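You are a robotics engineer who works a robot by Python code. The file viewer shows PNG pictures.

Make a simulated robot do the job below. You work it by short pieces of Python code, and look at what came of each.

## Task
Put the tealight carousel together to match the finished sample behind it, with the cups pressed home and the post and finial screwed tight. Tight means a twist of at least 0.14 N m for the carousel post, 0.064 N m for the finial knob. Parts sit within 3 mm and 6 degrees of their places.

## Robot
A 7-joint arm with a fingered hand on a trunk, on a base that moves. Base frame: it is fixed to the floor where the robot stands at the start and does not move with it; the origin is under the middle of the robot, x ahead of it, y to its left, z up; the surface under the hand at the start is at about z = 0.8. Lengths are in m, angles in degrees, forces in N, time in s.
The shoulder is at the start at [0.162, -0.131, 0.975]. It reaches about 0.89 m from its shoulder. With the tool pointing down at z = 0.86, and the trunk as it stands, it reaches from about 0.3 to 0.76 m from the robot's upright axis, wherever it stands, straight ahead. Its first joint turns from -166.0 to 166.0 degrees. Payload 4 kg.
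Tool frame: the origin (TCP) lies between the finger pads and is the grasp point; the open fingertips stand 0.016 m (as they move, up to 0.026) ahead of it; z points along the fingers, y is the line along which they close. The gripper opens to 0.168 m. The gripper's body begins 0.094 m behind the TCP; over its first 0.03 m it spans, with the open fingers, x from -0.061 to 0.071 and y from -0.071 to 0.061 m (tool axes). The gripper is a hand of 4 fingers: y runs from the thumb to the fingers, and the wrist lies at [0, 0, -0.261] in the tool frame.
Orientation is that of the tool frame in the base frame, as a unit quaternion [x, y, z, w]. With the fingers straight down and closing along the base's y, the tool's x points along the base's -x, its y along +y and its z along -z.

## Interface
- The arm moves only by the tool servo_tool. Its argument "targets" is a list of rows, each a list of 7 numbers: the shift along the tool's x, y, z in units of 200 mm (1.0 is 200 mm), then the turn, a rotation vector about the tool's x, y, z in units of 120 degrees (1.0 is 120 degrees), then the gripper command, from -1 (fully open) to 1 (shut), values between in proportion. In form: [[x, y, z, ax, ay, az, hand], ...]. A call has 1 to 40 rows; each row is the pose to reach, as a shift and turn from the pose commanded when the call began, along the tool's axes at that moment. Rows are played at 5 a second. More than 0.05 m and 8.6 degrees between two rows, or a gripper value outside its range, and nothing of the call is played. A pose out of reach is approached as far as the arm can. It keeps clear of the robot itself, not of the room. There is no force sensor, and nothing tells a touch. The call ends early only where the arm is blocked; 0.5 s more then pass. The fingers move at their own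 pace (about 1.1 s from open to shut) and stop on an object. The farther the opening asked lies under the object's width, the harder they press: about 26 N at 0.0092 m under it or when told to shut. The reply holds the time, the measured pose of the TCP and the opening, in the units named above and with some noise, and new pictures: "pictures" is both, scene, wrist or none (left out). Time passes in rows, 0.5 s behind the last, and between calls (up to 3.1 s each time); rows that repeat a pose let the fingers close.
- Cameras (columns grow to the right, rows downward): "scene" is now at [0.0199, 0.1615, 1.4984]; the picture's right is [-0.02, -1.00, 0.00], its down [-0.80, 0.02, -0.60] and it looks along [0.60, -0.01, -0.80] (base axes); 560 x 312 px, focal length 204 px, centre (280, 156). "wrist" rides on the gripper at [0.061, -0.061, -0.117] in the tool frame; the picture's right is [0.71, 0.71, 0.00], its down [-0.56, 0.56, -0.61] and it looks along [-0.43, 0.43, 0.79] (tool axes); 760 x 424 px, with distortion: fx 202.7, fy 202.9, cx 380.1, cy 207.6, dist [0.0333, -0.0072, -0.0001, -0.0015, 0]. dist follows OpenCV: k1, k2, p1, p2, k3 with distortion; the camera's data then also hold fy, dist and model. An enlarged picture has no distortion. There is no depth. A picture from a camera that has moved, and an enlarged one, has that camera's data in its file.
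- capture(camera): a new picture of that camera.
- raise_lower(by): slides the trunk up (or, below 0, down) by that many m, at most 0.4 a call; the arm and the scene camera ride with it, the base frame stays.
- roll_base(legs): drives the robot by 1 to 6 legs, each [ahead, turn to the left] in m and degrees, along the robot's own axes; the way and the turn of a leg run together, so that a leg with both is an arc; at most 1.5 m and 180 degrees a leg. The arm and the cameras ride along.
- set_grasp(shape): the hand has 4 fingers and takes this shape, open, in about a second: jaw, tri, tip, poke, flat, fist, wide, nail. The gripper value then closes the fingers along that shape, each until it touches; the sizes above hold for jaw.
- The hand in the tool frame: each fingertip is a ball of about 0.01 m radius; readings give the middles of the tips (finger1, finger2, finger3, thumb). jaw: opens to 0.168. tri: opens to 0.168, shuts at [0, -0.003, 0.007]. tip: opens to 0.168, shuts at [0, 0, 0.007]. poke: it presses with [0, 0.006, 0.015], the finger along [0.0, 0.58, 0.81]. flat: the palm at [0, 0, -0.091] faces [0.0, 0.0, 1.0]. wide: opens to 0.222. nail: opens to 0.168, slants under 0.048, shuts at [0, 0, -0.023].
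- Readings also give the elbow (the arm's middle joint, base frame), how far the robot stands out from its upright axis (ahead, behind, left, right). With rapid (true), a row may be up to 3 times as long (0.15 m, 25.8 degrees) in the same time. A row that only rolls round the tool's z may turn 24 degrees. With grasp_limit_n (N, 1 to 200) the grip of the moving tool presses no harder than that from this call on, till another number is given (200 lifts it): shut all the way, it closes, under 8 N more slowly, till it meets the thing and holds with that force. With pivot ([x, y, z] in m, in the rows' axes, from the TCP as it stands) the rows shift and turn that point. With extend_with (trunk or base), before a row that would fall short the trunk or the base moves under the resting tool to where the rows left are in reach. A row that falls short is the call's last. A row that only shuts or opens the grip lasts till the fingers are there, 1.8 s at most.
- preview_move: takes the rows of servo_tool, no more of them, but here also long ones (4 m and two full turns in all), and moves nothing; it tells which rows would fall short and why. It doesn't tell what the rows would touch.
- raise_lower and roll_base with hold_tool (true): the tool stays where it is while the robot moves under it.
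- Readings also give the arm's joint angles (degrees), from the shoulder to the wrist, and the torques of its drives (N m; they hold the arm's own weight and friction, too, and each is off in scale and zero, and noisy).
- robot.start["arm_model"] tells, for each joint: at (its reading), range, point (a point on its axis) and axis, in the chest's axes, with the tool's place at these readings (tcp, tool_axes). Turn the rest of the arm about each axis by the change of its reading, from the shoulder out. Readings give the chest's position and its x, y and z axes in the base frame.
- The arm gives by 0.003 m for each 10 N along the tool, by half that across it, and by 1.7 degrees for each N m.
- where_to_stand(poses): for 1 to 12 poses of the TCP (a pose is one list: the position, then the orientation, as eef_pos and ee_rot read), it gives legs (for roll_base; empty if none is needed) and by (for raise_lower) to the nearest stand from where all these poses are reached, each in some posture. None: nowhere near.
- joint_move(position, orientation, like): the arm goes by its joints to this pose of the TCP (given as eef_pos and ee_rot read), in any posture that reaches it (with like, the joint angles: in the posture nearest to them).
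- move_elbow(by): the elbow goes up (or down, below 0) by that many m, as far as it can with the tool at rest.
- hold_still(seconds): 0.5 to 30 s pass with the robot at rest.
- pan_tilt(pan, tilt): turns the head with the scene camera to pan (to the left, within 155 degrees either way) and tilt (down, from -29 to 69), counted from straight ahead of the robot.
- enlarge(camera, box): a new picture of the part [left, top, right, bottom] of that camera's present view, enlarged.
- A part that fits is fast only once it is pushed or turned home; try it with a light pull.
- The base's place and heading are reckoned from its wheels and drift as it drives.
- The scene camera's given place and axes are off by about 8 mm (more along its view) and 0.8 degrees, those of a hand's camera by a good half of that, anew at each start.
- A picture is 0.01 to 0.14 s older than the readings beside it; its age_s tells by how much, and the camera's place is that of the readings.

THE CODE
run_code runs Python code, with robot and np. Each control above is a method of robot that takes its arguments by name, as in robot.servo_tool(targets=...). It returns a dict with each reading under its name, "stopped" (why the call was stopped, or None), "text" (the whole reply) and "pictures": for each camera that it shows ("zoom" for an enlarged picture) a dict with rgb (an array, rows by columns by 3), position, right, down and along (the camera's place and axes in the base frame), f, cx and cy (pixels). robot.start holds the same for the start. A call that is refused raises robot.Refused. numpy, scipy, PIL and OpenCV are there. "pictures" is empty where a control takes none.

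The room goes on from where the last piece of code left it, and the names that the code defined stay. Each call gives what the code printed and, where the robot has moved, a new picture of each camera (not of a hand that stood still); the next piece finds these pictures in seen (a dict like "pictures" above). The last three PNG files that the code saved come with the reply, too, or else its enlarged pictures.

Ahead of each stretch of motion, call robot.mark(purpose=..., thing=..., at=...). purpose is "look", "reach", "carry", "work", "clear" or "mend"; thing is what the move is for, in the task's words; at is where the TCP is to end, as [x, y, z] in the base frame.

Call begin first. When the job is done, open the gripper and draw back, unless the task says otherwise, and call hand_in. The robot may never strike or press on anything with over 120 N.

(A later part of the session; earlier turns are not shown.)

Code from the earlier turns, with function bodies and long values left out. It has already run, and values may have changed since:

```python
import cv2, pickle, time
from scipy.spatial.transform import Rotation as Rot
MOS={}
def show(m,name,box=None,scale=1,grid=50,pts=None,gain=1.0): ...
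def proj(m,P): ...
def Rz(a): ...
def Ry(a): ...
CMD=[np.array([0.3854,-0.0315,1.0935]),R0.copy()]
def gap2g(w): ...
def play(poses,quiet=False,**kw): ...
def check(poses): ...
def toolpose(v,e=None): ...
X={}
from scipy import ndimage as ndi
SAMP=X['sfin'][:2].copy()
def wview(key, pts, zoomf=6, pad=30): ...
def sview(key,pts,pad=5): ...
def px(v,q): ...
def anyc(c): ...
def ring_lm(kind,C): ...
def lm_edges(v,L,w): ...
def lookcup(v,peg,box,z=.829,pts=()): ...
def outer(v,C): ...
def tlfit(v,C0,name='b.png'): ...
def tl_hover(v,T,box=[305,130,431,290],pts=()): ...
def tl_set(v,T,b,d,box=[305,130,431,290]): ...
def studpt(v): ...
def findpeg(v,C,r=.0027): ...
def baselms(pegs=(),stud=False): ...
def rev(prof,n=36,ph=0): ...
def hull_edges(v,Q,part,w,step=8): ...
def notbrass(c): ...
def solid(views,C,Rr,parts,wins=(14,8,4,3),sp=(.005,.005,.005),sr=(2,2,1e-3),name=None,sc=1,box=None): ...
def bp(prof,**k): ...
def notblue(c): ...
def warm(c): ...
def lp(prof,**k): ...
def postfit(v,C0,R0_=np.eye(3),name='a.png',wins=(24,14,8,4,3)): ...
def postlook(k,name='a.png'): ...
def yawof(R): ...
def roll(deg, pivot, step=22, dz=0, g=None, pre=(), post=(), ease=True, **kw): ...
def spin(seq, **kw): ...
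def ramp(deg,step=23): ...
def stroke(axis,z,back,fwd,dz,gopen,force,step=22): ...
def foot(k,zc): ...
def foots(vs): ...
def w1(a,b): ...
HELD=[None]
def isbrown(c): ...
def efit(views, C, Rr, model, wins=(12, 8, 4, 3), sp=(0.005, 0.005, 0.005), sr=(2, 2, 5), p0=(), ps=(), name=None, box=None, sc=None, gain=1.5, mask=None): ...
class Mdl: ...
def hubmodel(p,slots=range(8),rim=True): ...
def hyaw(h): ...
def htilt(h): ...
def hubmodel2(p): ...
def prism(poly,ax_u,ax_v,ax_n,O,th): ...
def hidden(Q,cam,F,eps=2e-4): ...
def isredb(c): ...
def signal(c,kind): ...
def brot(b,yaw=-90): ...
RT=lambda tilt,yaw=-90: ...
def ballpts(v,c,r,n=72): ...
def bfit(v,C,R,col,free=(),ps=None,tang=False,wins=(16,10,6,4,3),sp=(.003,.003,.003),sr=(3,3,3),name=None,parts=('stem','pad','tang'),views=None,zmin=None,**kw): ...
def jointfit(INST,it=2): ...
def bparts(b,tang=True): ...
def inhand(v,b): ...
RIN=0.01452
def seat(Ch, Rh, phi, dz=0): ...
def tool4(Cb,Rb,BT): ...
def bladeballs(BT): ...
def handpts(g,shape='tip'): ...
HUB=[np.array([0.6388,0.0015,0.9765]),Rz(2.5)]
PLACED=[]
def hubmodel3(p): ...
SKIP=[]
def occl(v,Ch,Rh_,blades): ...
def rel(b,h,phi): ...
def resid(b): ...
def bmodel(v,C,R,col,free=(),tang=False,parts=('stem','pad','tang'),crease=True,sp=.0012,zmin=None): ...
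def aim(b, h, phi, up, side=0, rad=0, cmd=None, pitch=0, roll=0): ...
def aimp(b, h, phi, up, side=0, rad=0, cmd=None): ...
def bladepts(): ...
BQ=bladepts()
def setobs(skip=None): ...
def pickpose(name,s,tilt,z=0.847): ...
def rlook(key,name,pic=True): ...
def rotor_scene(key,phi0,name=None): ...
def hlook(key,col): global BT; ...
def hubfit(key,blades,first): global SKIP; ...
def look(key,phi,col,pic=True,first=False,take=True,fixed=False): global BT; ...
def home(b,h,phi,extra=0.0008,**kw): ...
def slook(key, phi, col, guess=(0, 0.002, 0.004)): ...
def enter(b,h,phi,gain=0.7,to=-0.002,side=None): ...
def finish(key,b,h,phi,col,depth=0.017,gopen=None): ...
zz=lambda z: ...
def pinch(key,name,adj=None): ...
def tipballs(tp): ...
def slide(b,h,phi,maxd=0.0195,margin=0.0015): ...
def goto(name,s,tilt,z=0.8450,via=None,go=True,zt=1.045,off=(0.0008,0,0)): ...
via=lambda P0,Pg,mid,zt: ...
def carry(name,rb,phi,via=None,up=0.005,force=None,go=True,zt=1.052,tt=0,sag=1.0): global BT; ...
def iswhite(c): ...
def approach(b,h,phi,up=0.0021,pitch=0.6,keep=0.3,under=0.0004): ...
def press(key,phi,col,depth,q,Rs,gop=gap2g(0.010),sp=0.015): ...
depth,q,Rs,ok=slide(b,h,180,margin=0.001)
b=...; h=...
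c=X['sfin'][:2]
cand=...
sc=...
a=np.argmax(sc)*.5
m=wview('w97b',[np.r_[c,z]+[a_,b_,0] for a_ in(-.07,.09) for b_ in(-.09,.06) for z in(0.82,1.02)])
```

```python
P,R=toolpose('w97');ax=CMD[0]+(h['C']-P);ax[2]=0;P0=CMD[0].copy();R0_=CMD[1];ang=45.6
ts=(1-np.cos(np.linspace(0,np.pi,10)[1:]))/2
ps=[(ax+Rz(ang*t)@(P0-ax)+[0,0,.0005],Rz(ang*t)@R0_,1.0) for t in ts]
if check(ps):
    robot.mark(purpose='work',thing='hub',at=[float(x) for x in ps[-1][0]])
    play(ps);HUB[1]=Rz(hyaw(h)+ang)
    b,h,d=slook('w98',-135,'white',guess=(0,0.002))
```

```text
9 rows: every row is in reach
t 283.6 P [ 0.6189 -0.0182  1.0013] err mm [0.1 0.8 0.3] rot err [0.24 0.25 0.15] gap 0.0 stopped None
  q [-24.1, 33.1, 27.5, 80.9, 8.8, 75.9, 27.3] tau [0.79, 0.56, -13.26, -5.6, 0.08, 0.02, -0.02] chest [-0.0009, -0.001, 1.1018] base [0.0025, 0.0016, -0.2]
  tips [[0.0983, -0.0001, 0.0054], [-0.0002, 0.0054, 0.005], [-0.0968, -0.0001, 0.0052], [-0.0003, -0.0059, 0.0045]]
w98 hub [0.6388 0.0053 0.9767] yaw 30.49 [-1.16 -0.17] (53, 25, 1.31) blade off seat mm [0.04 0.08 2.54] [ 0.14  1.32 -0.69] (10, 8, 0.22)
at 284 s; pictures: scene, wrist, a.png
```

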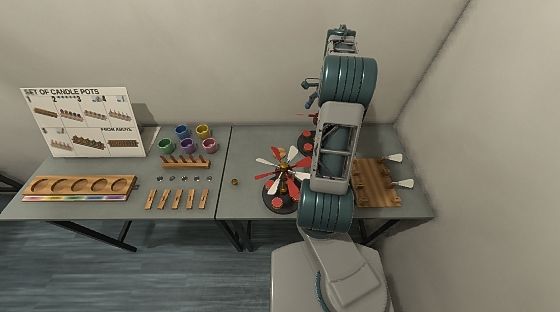

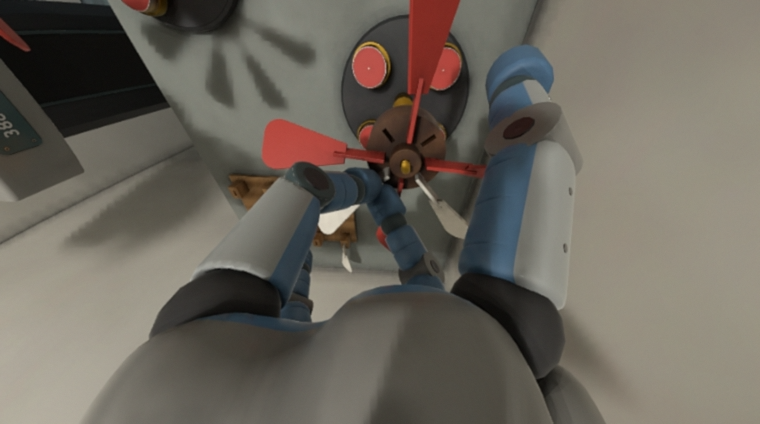

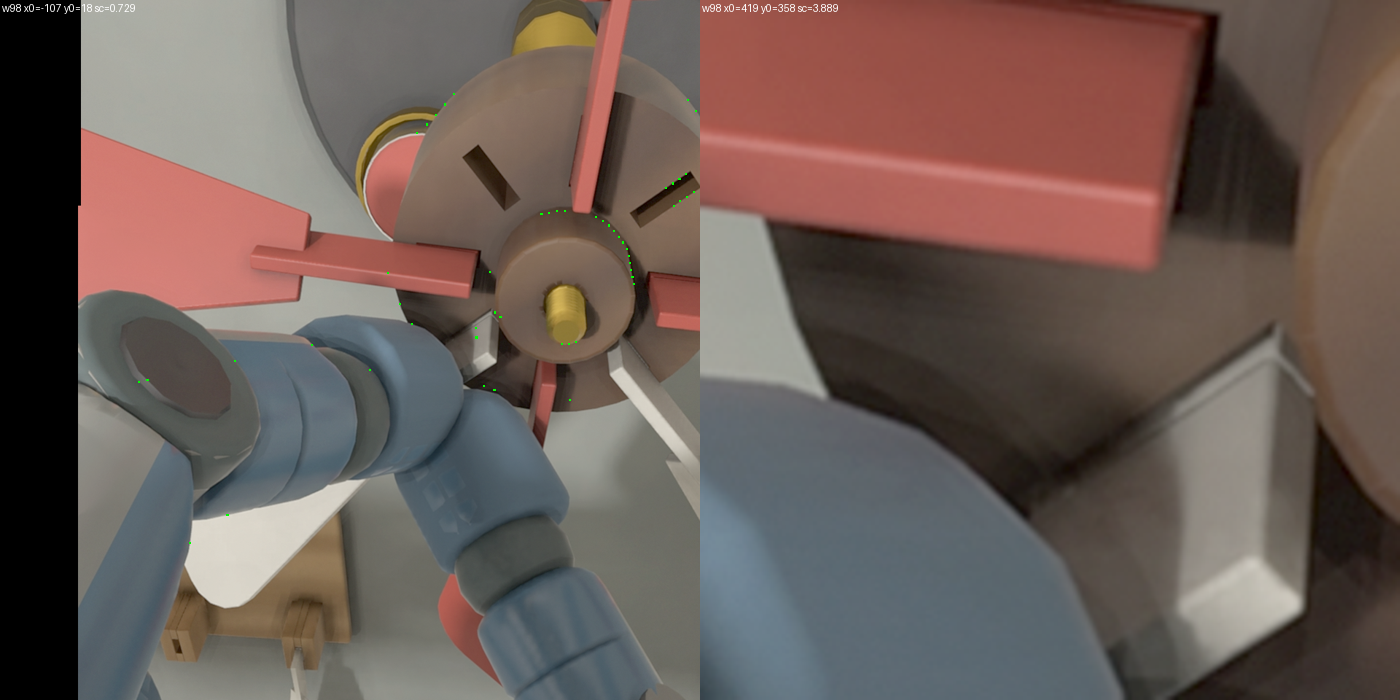

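```python
def hubfit(key,blades,first):
    global SKIP
    oth=lambda C,R_:[(C+R_@Rz(45*k)@[RIN,0,.012],R_@Rz(45*k)) for k,c in PLACED]
    C,R_=HUB;SKIP=[k for k,c in PLACED]
    if first:
        # coarse search: dark empty slots, over shift and turn
        g=cv2.GaussianBlur(signal(MOS[key]['rgb'],'log'),(0,0),1.5);best=[]
        rr=np.linspace(.0152,.0238,7);free=[i for i in range(8) if i not in SKIP]
        for a in np.arange(-14,14.1,.7):
            def pts(y,rs=rr): return np.vstack([np.array([[r,y,0] for r in rs])@(R_@Rz(a+45*i)).T for i in free])
            S=[pts(y) for y in(.0025,-.0025,.0008,-.0008)]+[pts(0,[.0131,.026]),pts(0,[.015,.024])]
            for dx in np.arange(-.003,.0031,.0005):
                for dy in np.arange(-.003,.0031,.0005):
                    v=[ndi.map_coordinates(g,proj(key,C+[dx,dy,0]+q).T[::-1],order=1,mode='nearest') for q in S]
                    best.append((np.clip(np.minimum(v[0],v[1])-np.maximum(v[2],v[3]),-3,20).mean()+.4*np.clip(v[4]-v[5],-3,20).mean(),a,dx,dy))
        best.sort(reverse=True);cands=[]
        for s_,a,dx,dy in best:
            if all(abs(a-c[1])>2 or np.hypot(dx-c[2],dy-c[3])>.0012 for c in cands): cands.append((s_,a,dx,dy))
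            if len(cands)==3: break
        hs=[efit([key],C+[dx,dy,0],R_@Rz(a),hubmodel3,wins=(8,5,4,3),sp=(.003,.003,.001),sr=(1,1,6),mask=occl(key,C+[dx,dy,0],R_@Rz(a),blades+oth(C+[dx,dy,0],R_@Rz(a)))) for s_,a,dx,dy in cands]
        return max(hs,key=lambda h:h['inl'])
    return efit([key],C,R_,hubmodel3,wins=(12,6,4,3),sp=(.003,.003,.002),sr=(1,1,6),mask=occl(key,C,R_,blades+oth(C,R_)))
HUB[0]=np.array([0.6388,0.0022,0.9757]);HUB[1]=Rz(43)
h=hubfit('w98',[],True);print(h['C'],hyaw(h),htilt(h),h['n'],h['inl'],h['res'])
HUB[0]=h['C'];HUB[1]=h['R'];Cs,Rs=seat(*HUB,-135)
b=bfit('w98',Cs+[0,0,.001],Rs@Ry(1),'white',wins=(14,8,4,3),sp=(.0003,.0003,.003),sr=(1.5,1.5,1.5));print(1000*Rs.T@(b['C']-Cs),np.degrees(Rot.from_matrix(Rs.T@b['R']).as_rotvec()),b['n'],b['inl'])
show('w98','a.png',scale=.9,gain=1.4,grid=100,pts=np.vstack([h['obs'][0][2],b['obs'][0][2]]))
```

```text
[0.6398 0.0011 0.9753] 39.66985838636962 [0.73 0.11] 144 137 0.28
[ 0.1842 -0.1941  0.191 ] [-0.3513  0.8923  0.3596] 30 18
at 284 s; pictures: a.png
```

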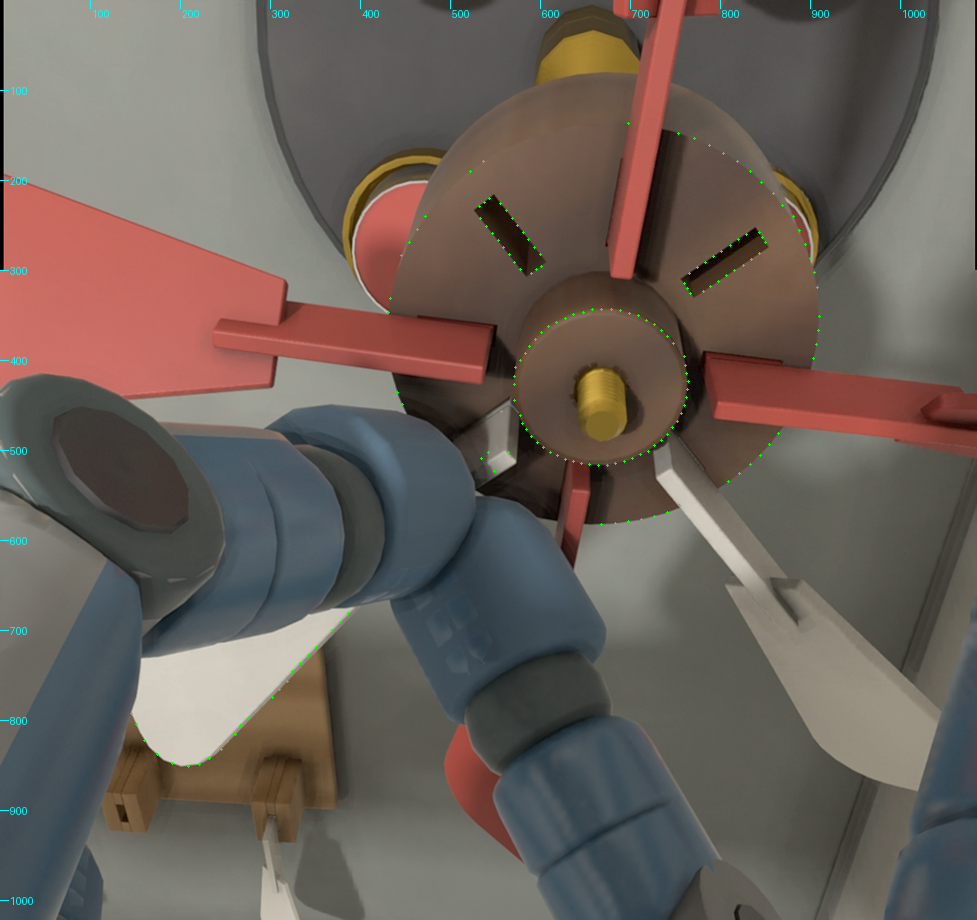

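```python
P0=CMD[0].copy();R0_=CMD[1];ang=5.2
play([(ax+Rz(ang*t)@(P0-ax),Rz(ang*t)@R0_,1.0) for t in(.35,.75,1)],quiet=True)
HUB[0]=np.array([0.6390,0.0022,0.9757]);HUB[1]=Rz(44.8)
if goto('R4',0.0108,8,zt=1.04,off=(0.0003,0,0)):
    rb,q=rlook('w99','R4')
    print(rotor_scene('s99',44.8,'a.png'))
```

```text
clear: {'sample': 145, 'wall': (6, [0.53, -0.28, 0.84]), 'rack': (18, [0.53, -0.28, 0.84]), 'pots': 406, 'finial': 421, 'post': 41, 'base': 105, 'hub': 43, 'rotor': (11, [0.56, -0.2, 0.99]), 'blades': 59}
14 rows: every row is in reach
t 287.8 P [ 0.5335 -0.2801  0.8455] err mm [-0.3  1.8  0.6] rot err [ 0.11 -0.01  0.08] gap 0.0216 stopped None
  q [2.8, 44.0, 42.2, 90.9, -9.2, 52.3, -39.9] tau [-0.01, 0.45, -14.63, -4.56, -0.16, 0.09, -0.04] chest [-0.0006, -0.0001, 1.1028] base [0.0025, 0.0016, -0.2]
  tips [[0.124, 0.0003, -0.0118], [-0.0002, 0.02, 0.0076], [-0.1234, 0.0001, -0.0129], [0.0002, -0.0199, 0.0077]]
stands out [0.604, 0.255, 0.267, 0.419]
R4 [ 0.5346 -0.269   0.8443] [ 1.06 -0.13 -0.32] 141 139 0.18 | pinch point in blade (s, side, below top) mm [10.39 -1.09  4.55]
(np.float64(46.70816019271304), np.float64(3.6833333333333336))
at 288 s; pictures: scene, wrist, b.png, a.png
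```

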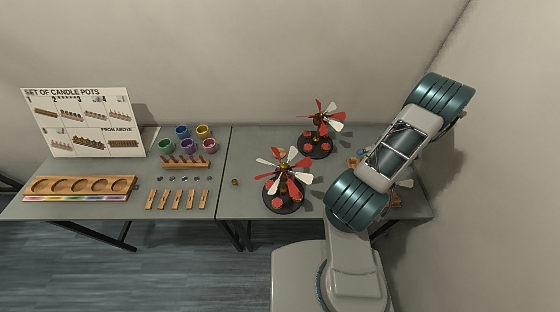

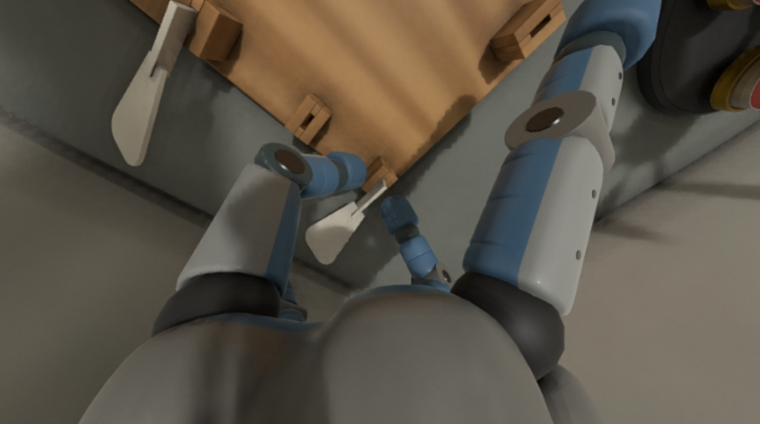

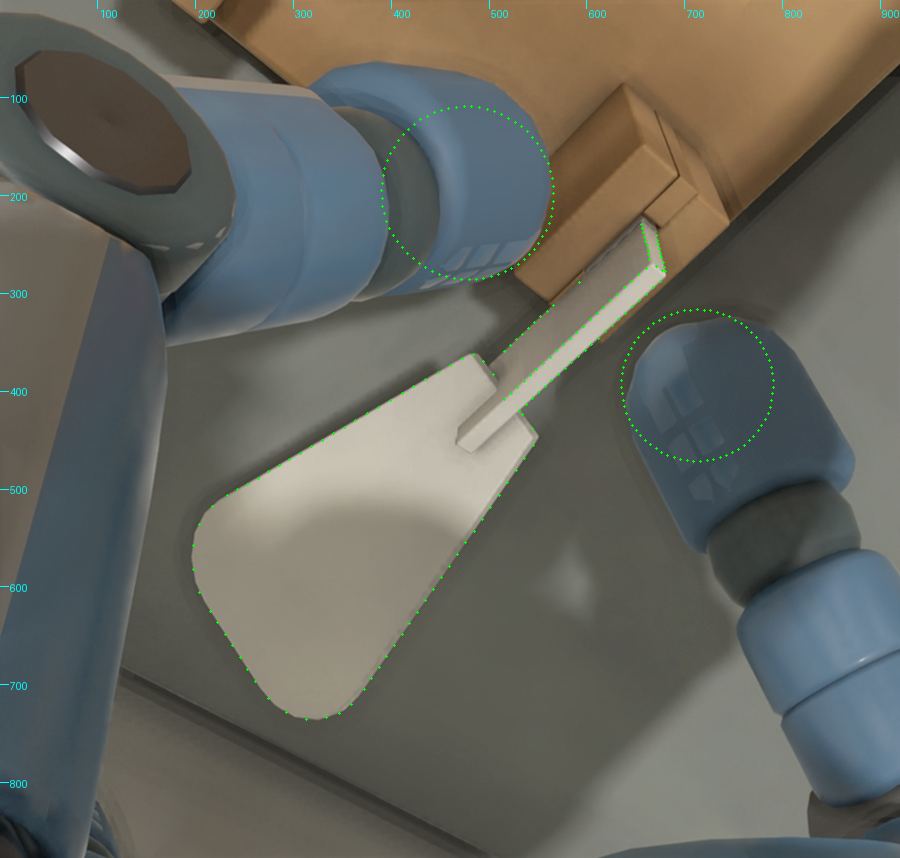

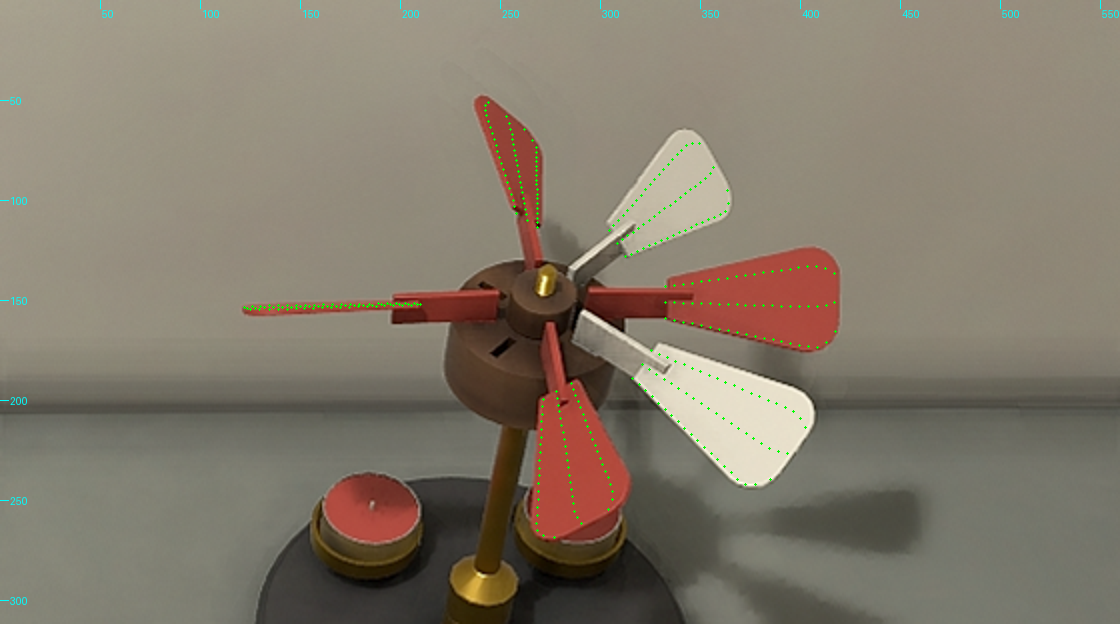

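```python
HUB[0]=np.array([0.6385,0.0024,0.9757]);HUB[1]=Rz(46.5)
rb,q,ok=pinch('w100','R4',adj=[0.7,0,-0.4])
via=lambda P0,Ph,mid:[(np.array([P0[0]-.012,P0[1]+.015,0.985]),mid(.2),None),(np.array([0.535,-0.16,1.05]),mid(.5),None),(np.array([0.585,-0.04,1.056]),mid(.82),None)]
if ok and carry('R4',rb,135,via=via,tt=4,force=7): b,h=look('w101',135,'white',first=True)
```

```text
t 289.8 P [ 0.5342 -0.2803  0.8474] err mm [-0.3  1.6  2.9] rot err [ 0.11 -0.01  0.08] gap 0.0043 stopped None
  q [2.9, 43.8, 42.3, 90.5, -9.2, 52.7, -39.7] tau [0.1, -0.52, -13.68, -4.91, -0.42, -0.27, -0.02] chest [-0.0009, 0.0, 1.1029] base [0.0025, 0.0016, -0.2]
  tips [[0.1147, 0.0, -0.0055], [0.0004, 0.0092, 0.005], [-0.1156, 0.0011, -0.0046], [-0.0001, -0.0084, 0.0052]]
R4 [ 0.5354 -0.2691  0.8449] [ 0.5  -0.29 -0.46] 90 85 0.11 | pinch point in blade (s, side, below top) mm [10.39 -1.11  3.32]
held
clear: {'sample': 65, 'wall': 36, 'rack': 56, 'pots': 367, 'finial': 315, 'post': (10, [0.62, 0.02, 1.03]), 'base': 135, 'hub': (4, [0.62, 0.02, 1.02]), 'rotor': (8, [0.62, 0.02, 1.02]), 'blades': 95}
23 rows: every row is in reach
t 294.9 P [0.6208 0.0222 1.0196] err mm [0.8 0.7 1.1] rot err [ 0.11 -0.22  0.24] gap 0.0042 stopped None
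  q [-34.9, 41.1, 19.7, 89.4, 8.5, 65.0, 118.8] tau [0.5, 0.07, -12.38, -6.05, -0.04, -0.19, -0.04] chest [-0.0006, 0.0, 1.1028] base [0.0025, 0.0016, -0.2]
  tips [[0.1063, -0.0005, 0.0011], [0.0001, 0.0101, 0.0061], [-0.1059, -0.0001, 0.0017], [-0.0004, -0.0085, 0.0058]]
w101 hub [0.6389 0.0026 0.976 ] yaw 45.98 [ 0.14 -0.06] (125, 119, 0.18) | blade in tool [11.28  0.68  2.16] (105, 101, 0.21)
   tang tip - slot mouth (radial, sideways, up) mm [-0.76 -1.26  7.57]  roll,pitch,yaw [-0.26  2.44  1.25]
at 295 s; pictures: scene, wrist, b.png, a.png
```

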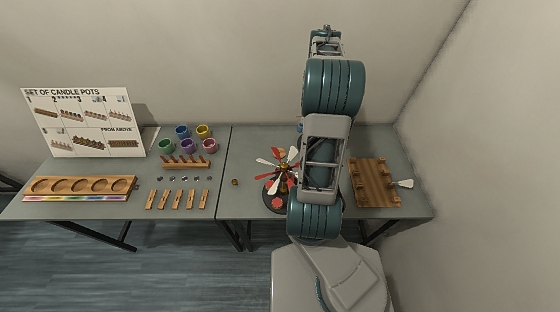

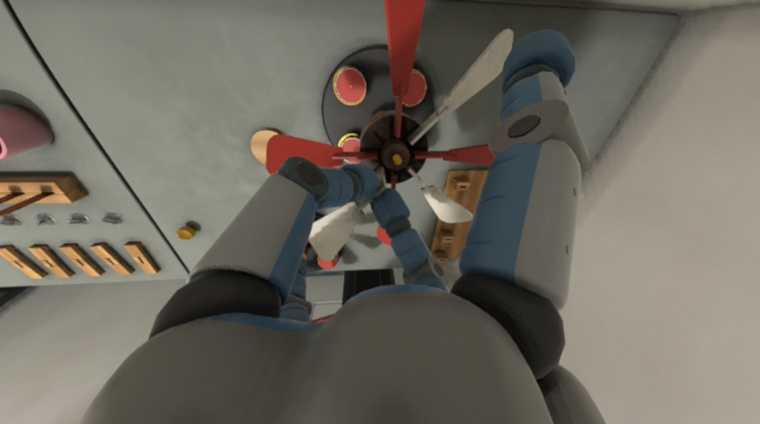

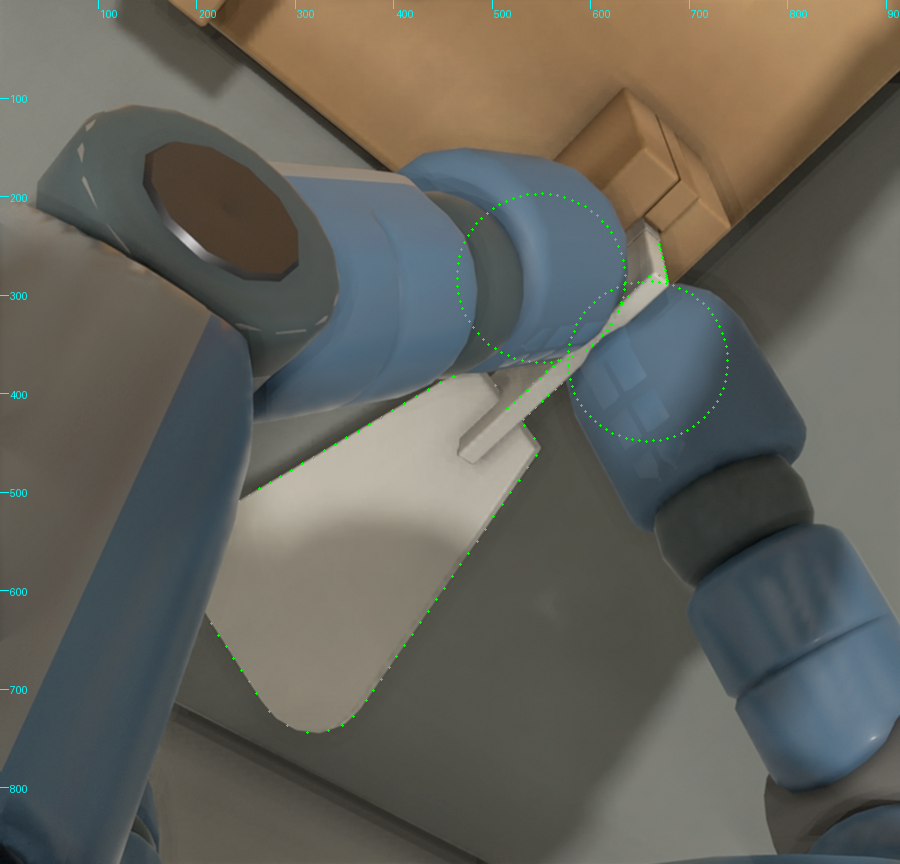

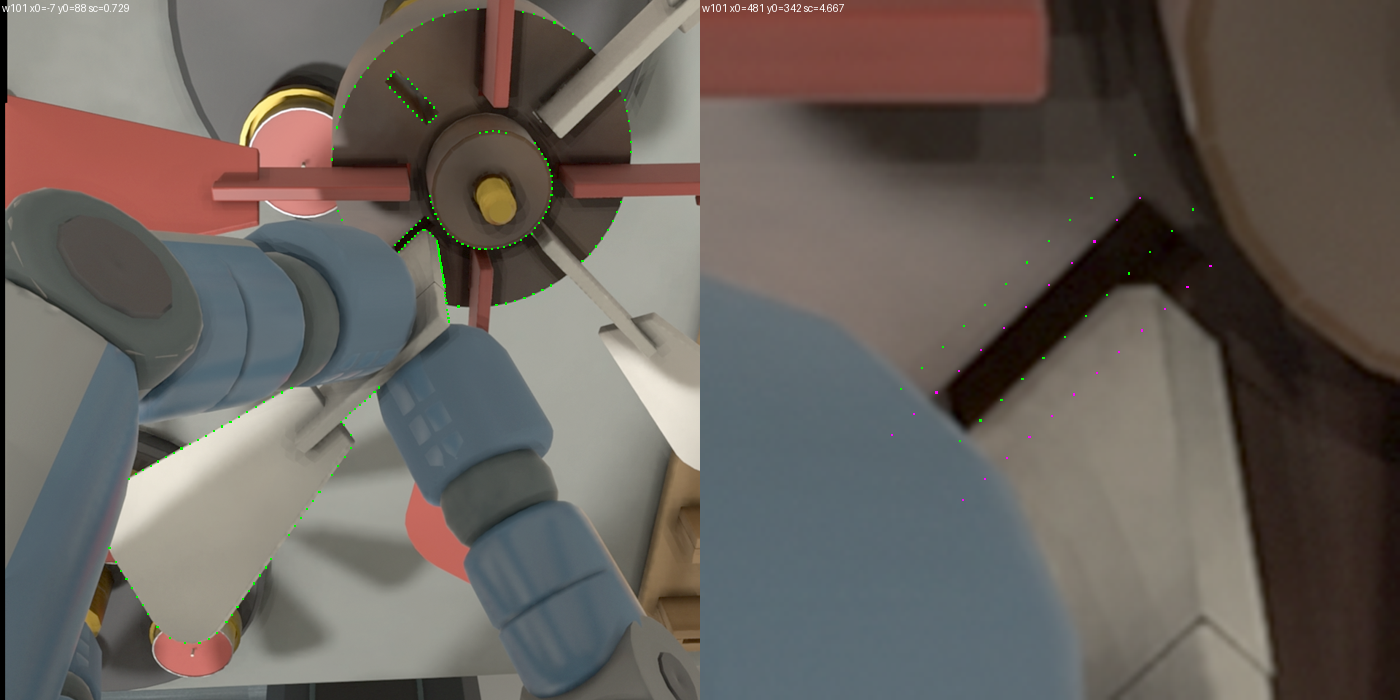

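```python
if approach(b,h,135,pitch=1.1): b,h=look('w102',135,'white')
```

```text
5 rows: every row is in reach
t 295.9 P [0.619  0.0203 1.015 ] err mm [-0.9 -0.5  1.8] rot err [ 0.07 -0.16  0.25] gap 0.0043 stopped None
  q [-34.4, 41.0, 20.8, 88.8, 7.3, 65.9, 120.6] tau [-0.07, 0.47, -12.54, -5.93, -0.04, -0.24, 0.02] chest [-0.0006, -0.0001, 1.1028] base [0.0025, 0.0016, -0.2]
  tips [[0.1103, -0.0003, -0.0015], [0.0001, 0.0101, 0.0061], [-0.1089, 0.0007, -0.0028], [-0.0004, -0.0085, 0.0058]]
w102 hub [0.6381 0.0015 0.9768] yaw 45.85 [ 0.08 -0.18] (127, 121, 0.24) | blade in tool [11.2   0.73  2.24] (128, 120, 0.29)
   tang tip - slot mouth (radial, sideways, up) mm [0.25 0.4  1.9 ]  roll,pitch,yaw [-0.01  1.    0.12]
at 296 s; pictures: scene, wrist, a.png
```

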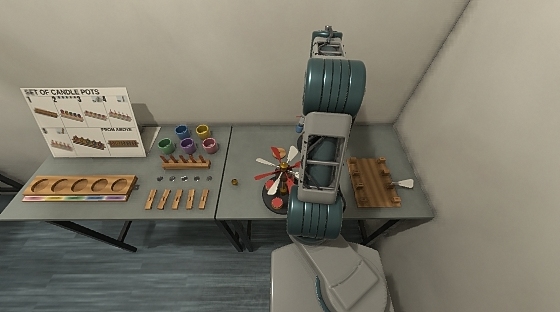

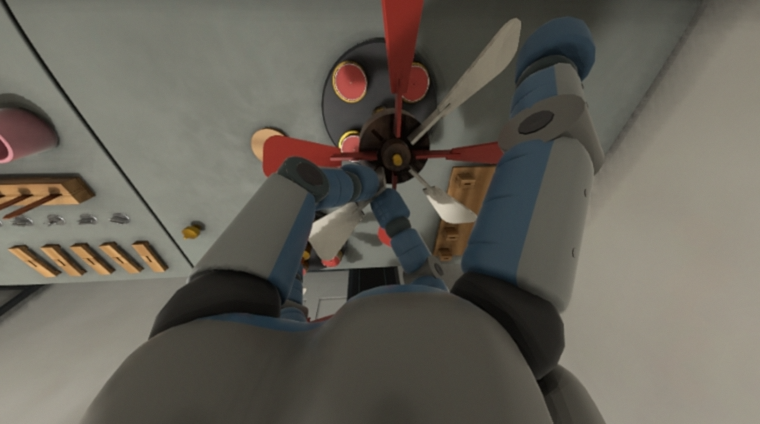

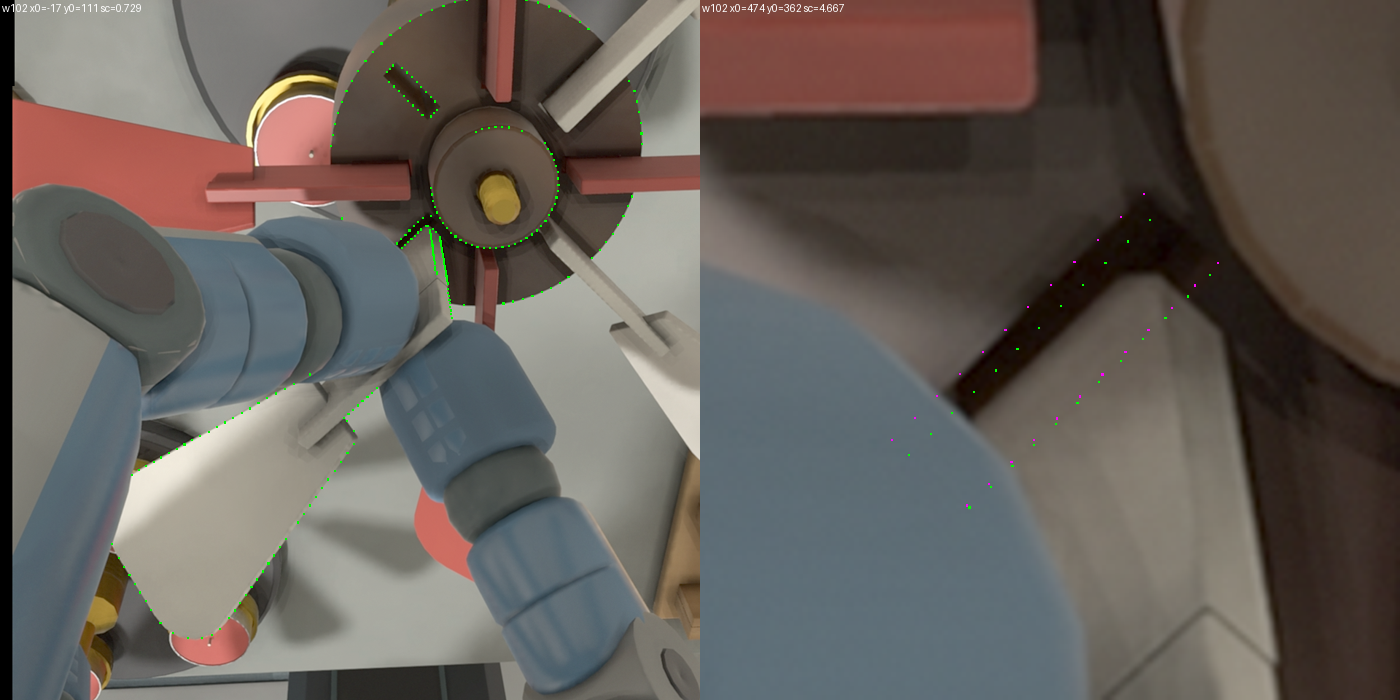

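```python
enter(b,h,135,gain=0.5,side=-0.00017,to=-0.0018)
b,h=look('w103',135,'white')
```

```text
t 297.2 P [0.6203 0.0218 1.0109] err mm [0.2 1.  1.4] rot err [ 0.07 -0.16  0.25] gap 0.0043 stopped None
  q [-34.4, 41.0, 21.2, 88.9, 7.2, 65.3, 120.7] tau [1.0, 0.61, -12.08, -5.84, -0.04, -0.23, -0.05] chest [-0.0006, 0.0001, 1.1028] base [0.0025, 0.0016, -0.2]
  tips [[0.1103, -0.0003, -0.0015], [0.0001, 0.0101, 0.0061], [-0.1089, 0.0007, -0.0028], [-0.0004, -0.0085, 0.0058]]
w103 hub [0.6383 0.0024 0.9762] yaw 45.86 [ 0.08 -0.31] (123, 117, 0.25) | blade in tool [11.15  0.74  2.25] (105, 99, 0.25)
   tang tip - slot mouth (radial, sideways, up) mm [ 0.05 -0.58 -1.54]  roll,pitch,yaw [0.41 0.74 0.  ]
at 297 s; pictures: scene, wrist, a.png
```

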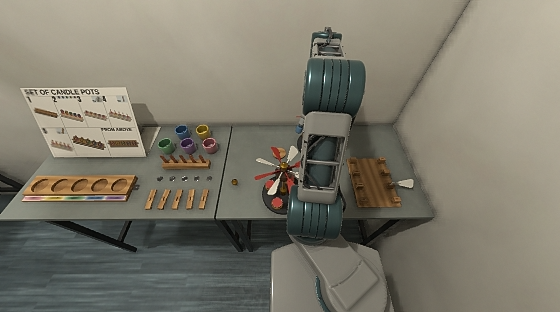

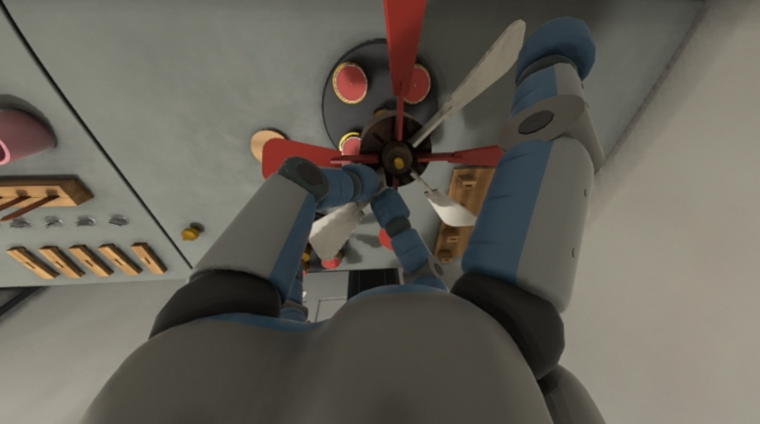

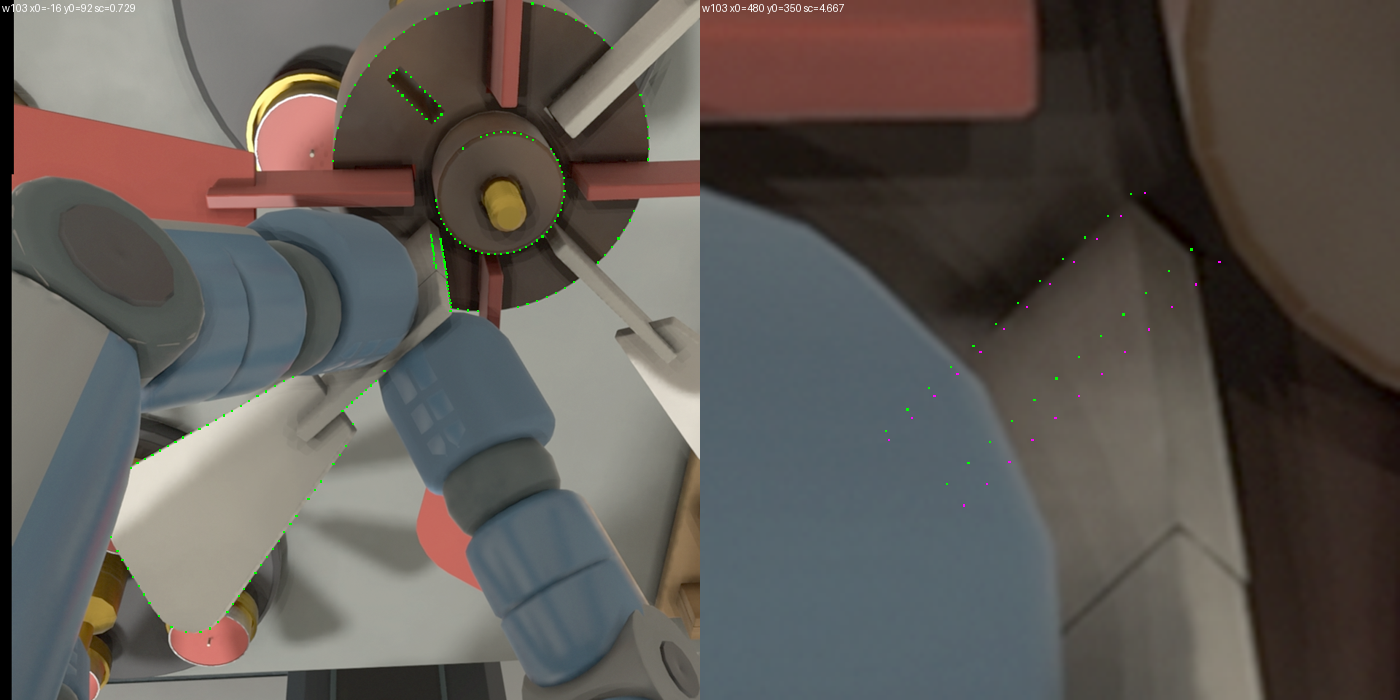

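```python
depth,q,Rs,ok=slide(b,h,135,margin=0.001)
if ok: b,h,d=press('w104',135,'white',depth,q,Rs)
```

```text
depth 13.0 limited by ball 8
t 298.0 P [0.6205 0.0213 0.9987] err mm [0.5 0.6 0.6] rot err [ 0.07 -0.16  0.25] gap 0.0043 stopped None
  q [-36.7, 44.2, 22.7, 88.9, 6.6, 63.9, 120.4] tau [0.08, 0.04, -12.89, -5.87, -0.05, -0.19, 0.02] chest [0.0004, -0.001, 1.1025] base [0.0025, 0.0016, -0.2]
  tips [[0.1103, -0.0003, -0.0015], [0.0001, 0.0101, 0.0061], [-0.1089, 0.0007, -0.0028], [-0.0004, -0.0096, 0.0051]]
t 300.5 P [0.6178 0.0238 1.0008] err mm [1.1 0.6 0.3] rot err [ 0.07 -0.16  0.25] gap 0.0003 stopped None
  q [-37.0, 44.2, 21.8, 89.6, 6.8, 64.1, 120.6] tau [0.38, 0.09, -12.6, -5.95, -0.03, -0.18, -0.03] chest [0.0004, -0.0008, 1.1025] base [0.0025, 0.0016, -0.2]
  tips [[0.1082, 0.0004, -0.0004], [-0.0003, 0.0058, 0.0049], [-0.1065, 0.0003, -0.0004], [-0.0002, -0.006, 0.0045]]
w104 hub [0.6399 0.0019 0.9747] yaw 45.82 [ 0.15 -0.37] (126, 121, 0.32) blade off seat mm [ 0.28 -0.24  0.93] [-0.18  1.23  0.03] (52, 48, 0.2)
at 301 s; pictures: scene, wrist, a.png
```

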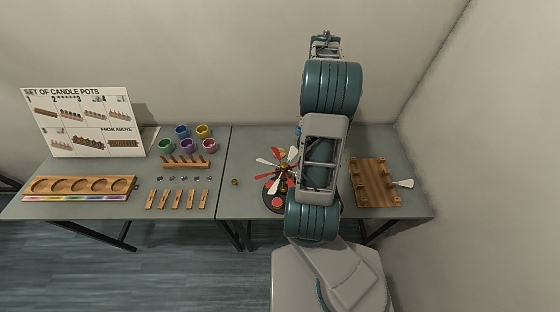

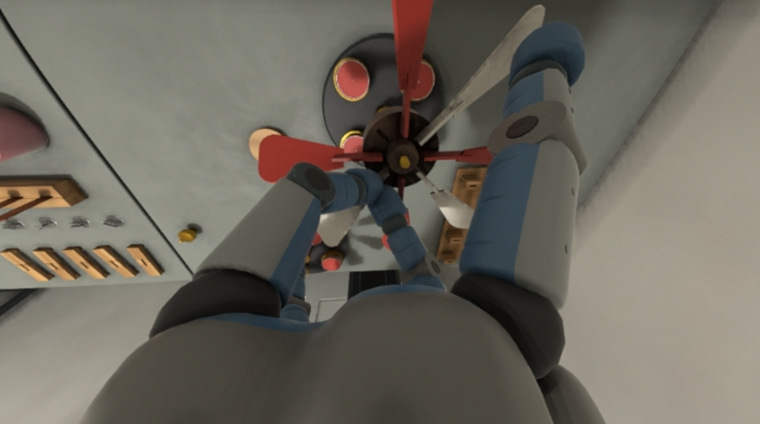

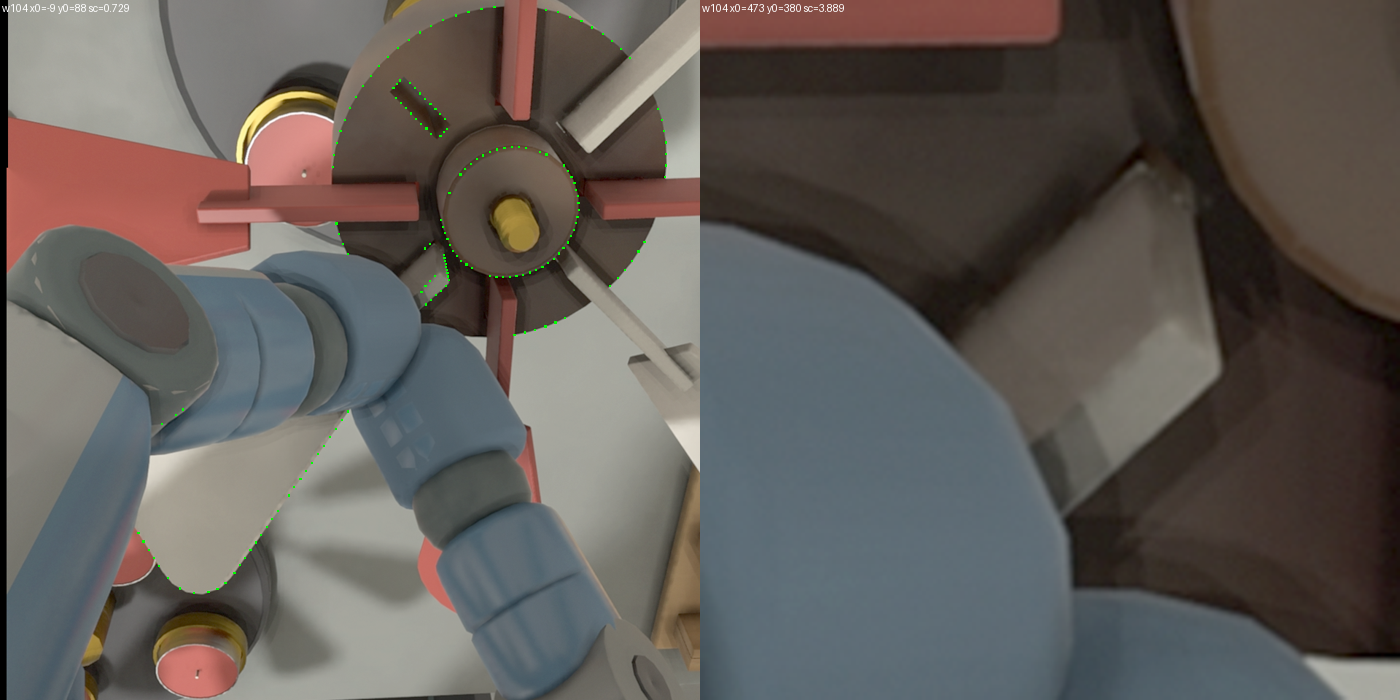

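```python
PLACED.append((2,'white'));HELD[0]=None;HUB[0]=np.array([0.6390,0.0030,0.9759]);HUB[1]=Rz(45.82)
via=lambda P0,Pg,mid,zt:[(np.array([0.555,-0.05,zt+.003]),mid(.35),None),(np.array([0.47,-0.17,1.025]),mid(.72),None)]
if goto('R2',0.0105,8,via=via,off=(0.0006,0,0)): rb,q=rlook('w105','R2')
```

```text
clear: {'sample': 57, 'wall': (6, [0.41, -0.28, 0.84]), 'rack': (18, [0.41, -0.28, 0.84]), 'pots': 373, 'finial': 322, 'post': 33, 'base': 180, 'hub': 39, 'rotor': 34, 'blades': 14451}
24 rows: every row is in reach
t 305.7 P [ 0.4107 -0.2814  0.8457] err mm [0.4 0.2 0.8] rot err [ 0.11  0.02 -0.24] gap 0.0212 stopped None
  q [9.4, 49.2, 27.6, 117.7, -5.7, 41.5, -54.9] tau [0.25, 0.24, -11.58, -3.65, -0.09, 0.15, -0.03] chest [0.0004, -0.0009, 1.1026] base [0.0025, 0.0016, -0.2]
  tips [[0.1244, -0.0002, -0.0117], [0.0006, 0.0208, 0.0074], [-0.1241, 0.0001, -0.0117], [0.0005, -0.0198, 0.007]]
stands out [0.481, 0.255, 0.267, 0.419]
R2 [ 0.4109 -0.2696  0.845 ] [ 0.75 -0.11 -0.52] 134 130 0.22 | pinch point in blade (s, side, below top) mm [11.   -0.07  5.07]
at 306 s; pictures: scene, wrist, b.png
```

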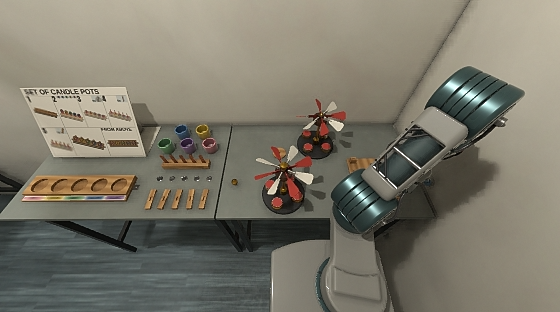

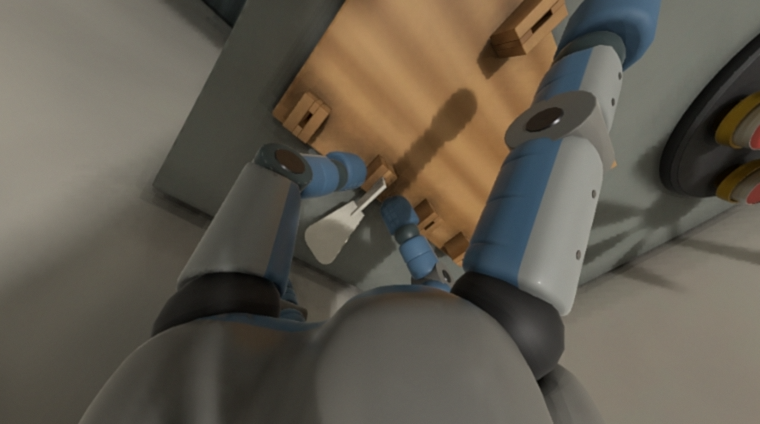

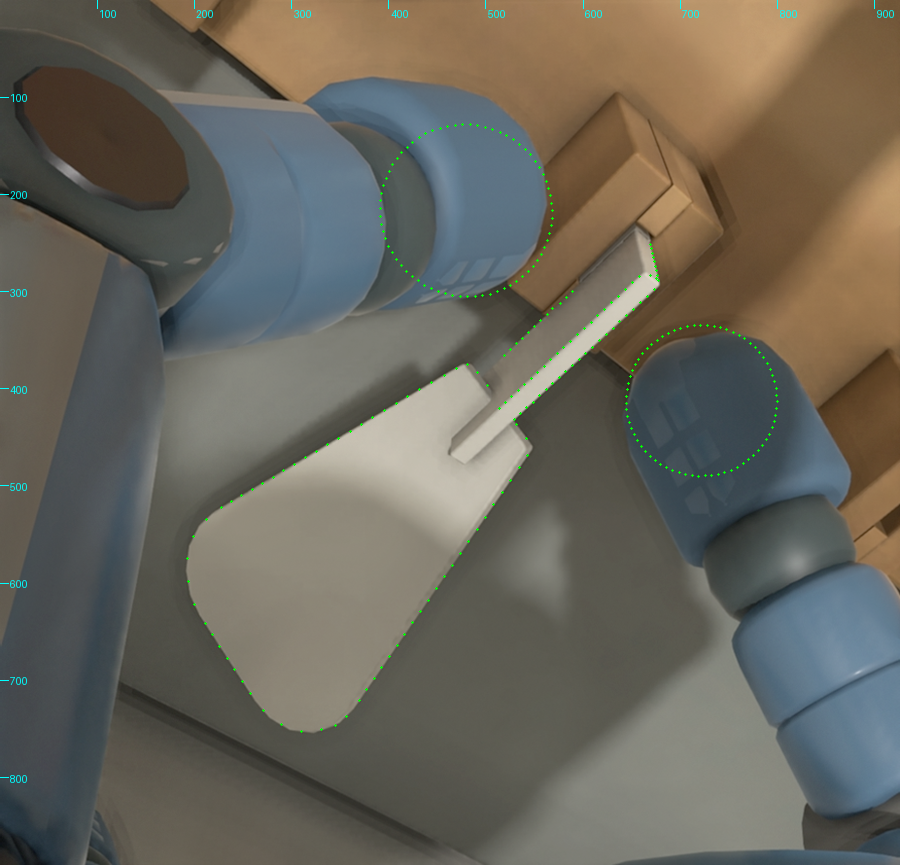

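```python
rb,q,ok=pinch('w106','R2')
via=lambda P0,Ph,mid:[(np.array([P0[0]+.03,P0[1]+.04,0.975]),mid(.15),None),(np.array([0.505,-0.14,1.05]),mid(.5),None),(np.array([0.60,-0.03,1.056]),mid(.85),None)]
if ok and carry('R2',rb,45,via=via,tt=2,force=7): b,h=look('w107',45,'white',first=True)
```

```text
t 306.9 P [ 0.4099 -0.2802  0.8458] err mm [-0.4  1.4  0.9] rot err [ 0.03  0.1  -0.24] gap 0.0073 stopped None
  q [9.4, 49.3, 27.3, 117.9, -5.7, 41.6, -55.0] tau [0.41, -0.19, -10.4, -3.55, -0.27, -0.06, -0.01] chest [0.0001, -0.0008, 1.1026] base [0.0025, 0.0016, -0.2]
  tips [[0.1207, 0.0009, -0.0099], [-0.0001, 0.0094, 0.0035], [-0.1212, 0.0001, -0.0113], [0.0, -0.0082, 0.0056]]
R2 [ 0.411  -0.2688  0.8445] [ 0.84 -0.27 -0.36] 101 98 0.16 | pinch point in blade (s, side, below top) mm [10.66 -1.05  4.49]
held
clear: {'sample': 149, 'wall': 41, 'rack': 58, 'pots': 364, 'finial': 389, 'post': (9, [0.66, 0.02, 1.03]), 'base': 138, 'hub': (4, [0.66, 0.02, 1.02]), 'rotor': (8, [0.66, 0.02, 1.02]), 'blades': 14405}
24 rows: every row is in reach
t 312.2 P [0.6586 0.0216 1.0177] err mm [0.2 0.1 0.1] rot err [-0.19 -0.13  0.08] gap 0.0038 stopped None
  q [-1.2, -8.1, 32.5, 70.3, 26.5, 80.9, -152.7] tau [0.62, 0.6, -14.25, -5.66, 0.06, 0.04, 0.04] chest [0.0004, -0.0007, 1.1025] base [0.0025, 0.0016, -0.2]
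  tips [[0.0969, -0.0008, 0.0047], [0.0008, 0.0087, 0.0051], [-0.0967, 0.0, 0.0053], [-0.0003, -0.0063, 0.0049]]
w107 hub [0.639  0.0029 0.9753] yaw 46.84 [0.07 2.18] (94, 65, 0.64) | blade in tool [11.37  0.7   2.06] (102, 82, 0.22)
   tang tip - slot mouth (radial, sideways, up) mm [0.56 0.15 7.04]  roll,pitch,yaw [-0.46 -1.   -0.85]
at 312 s; pictures: scene, wrist, b.png, a.png
```

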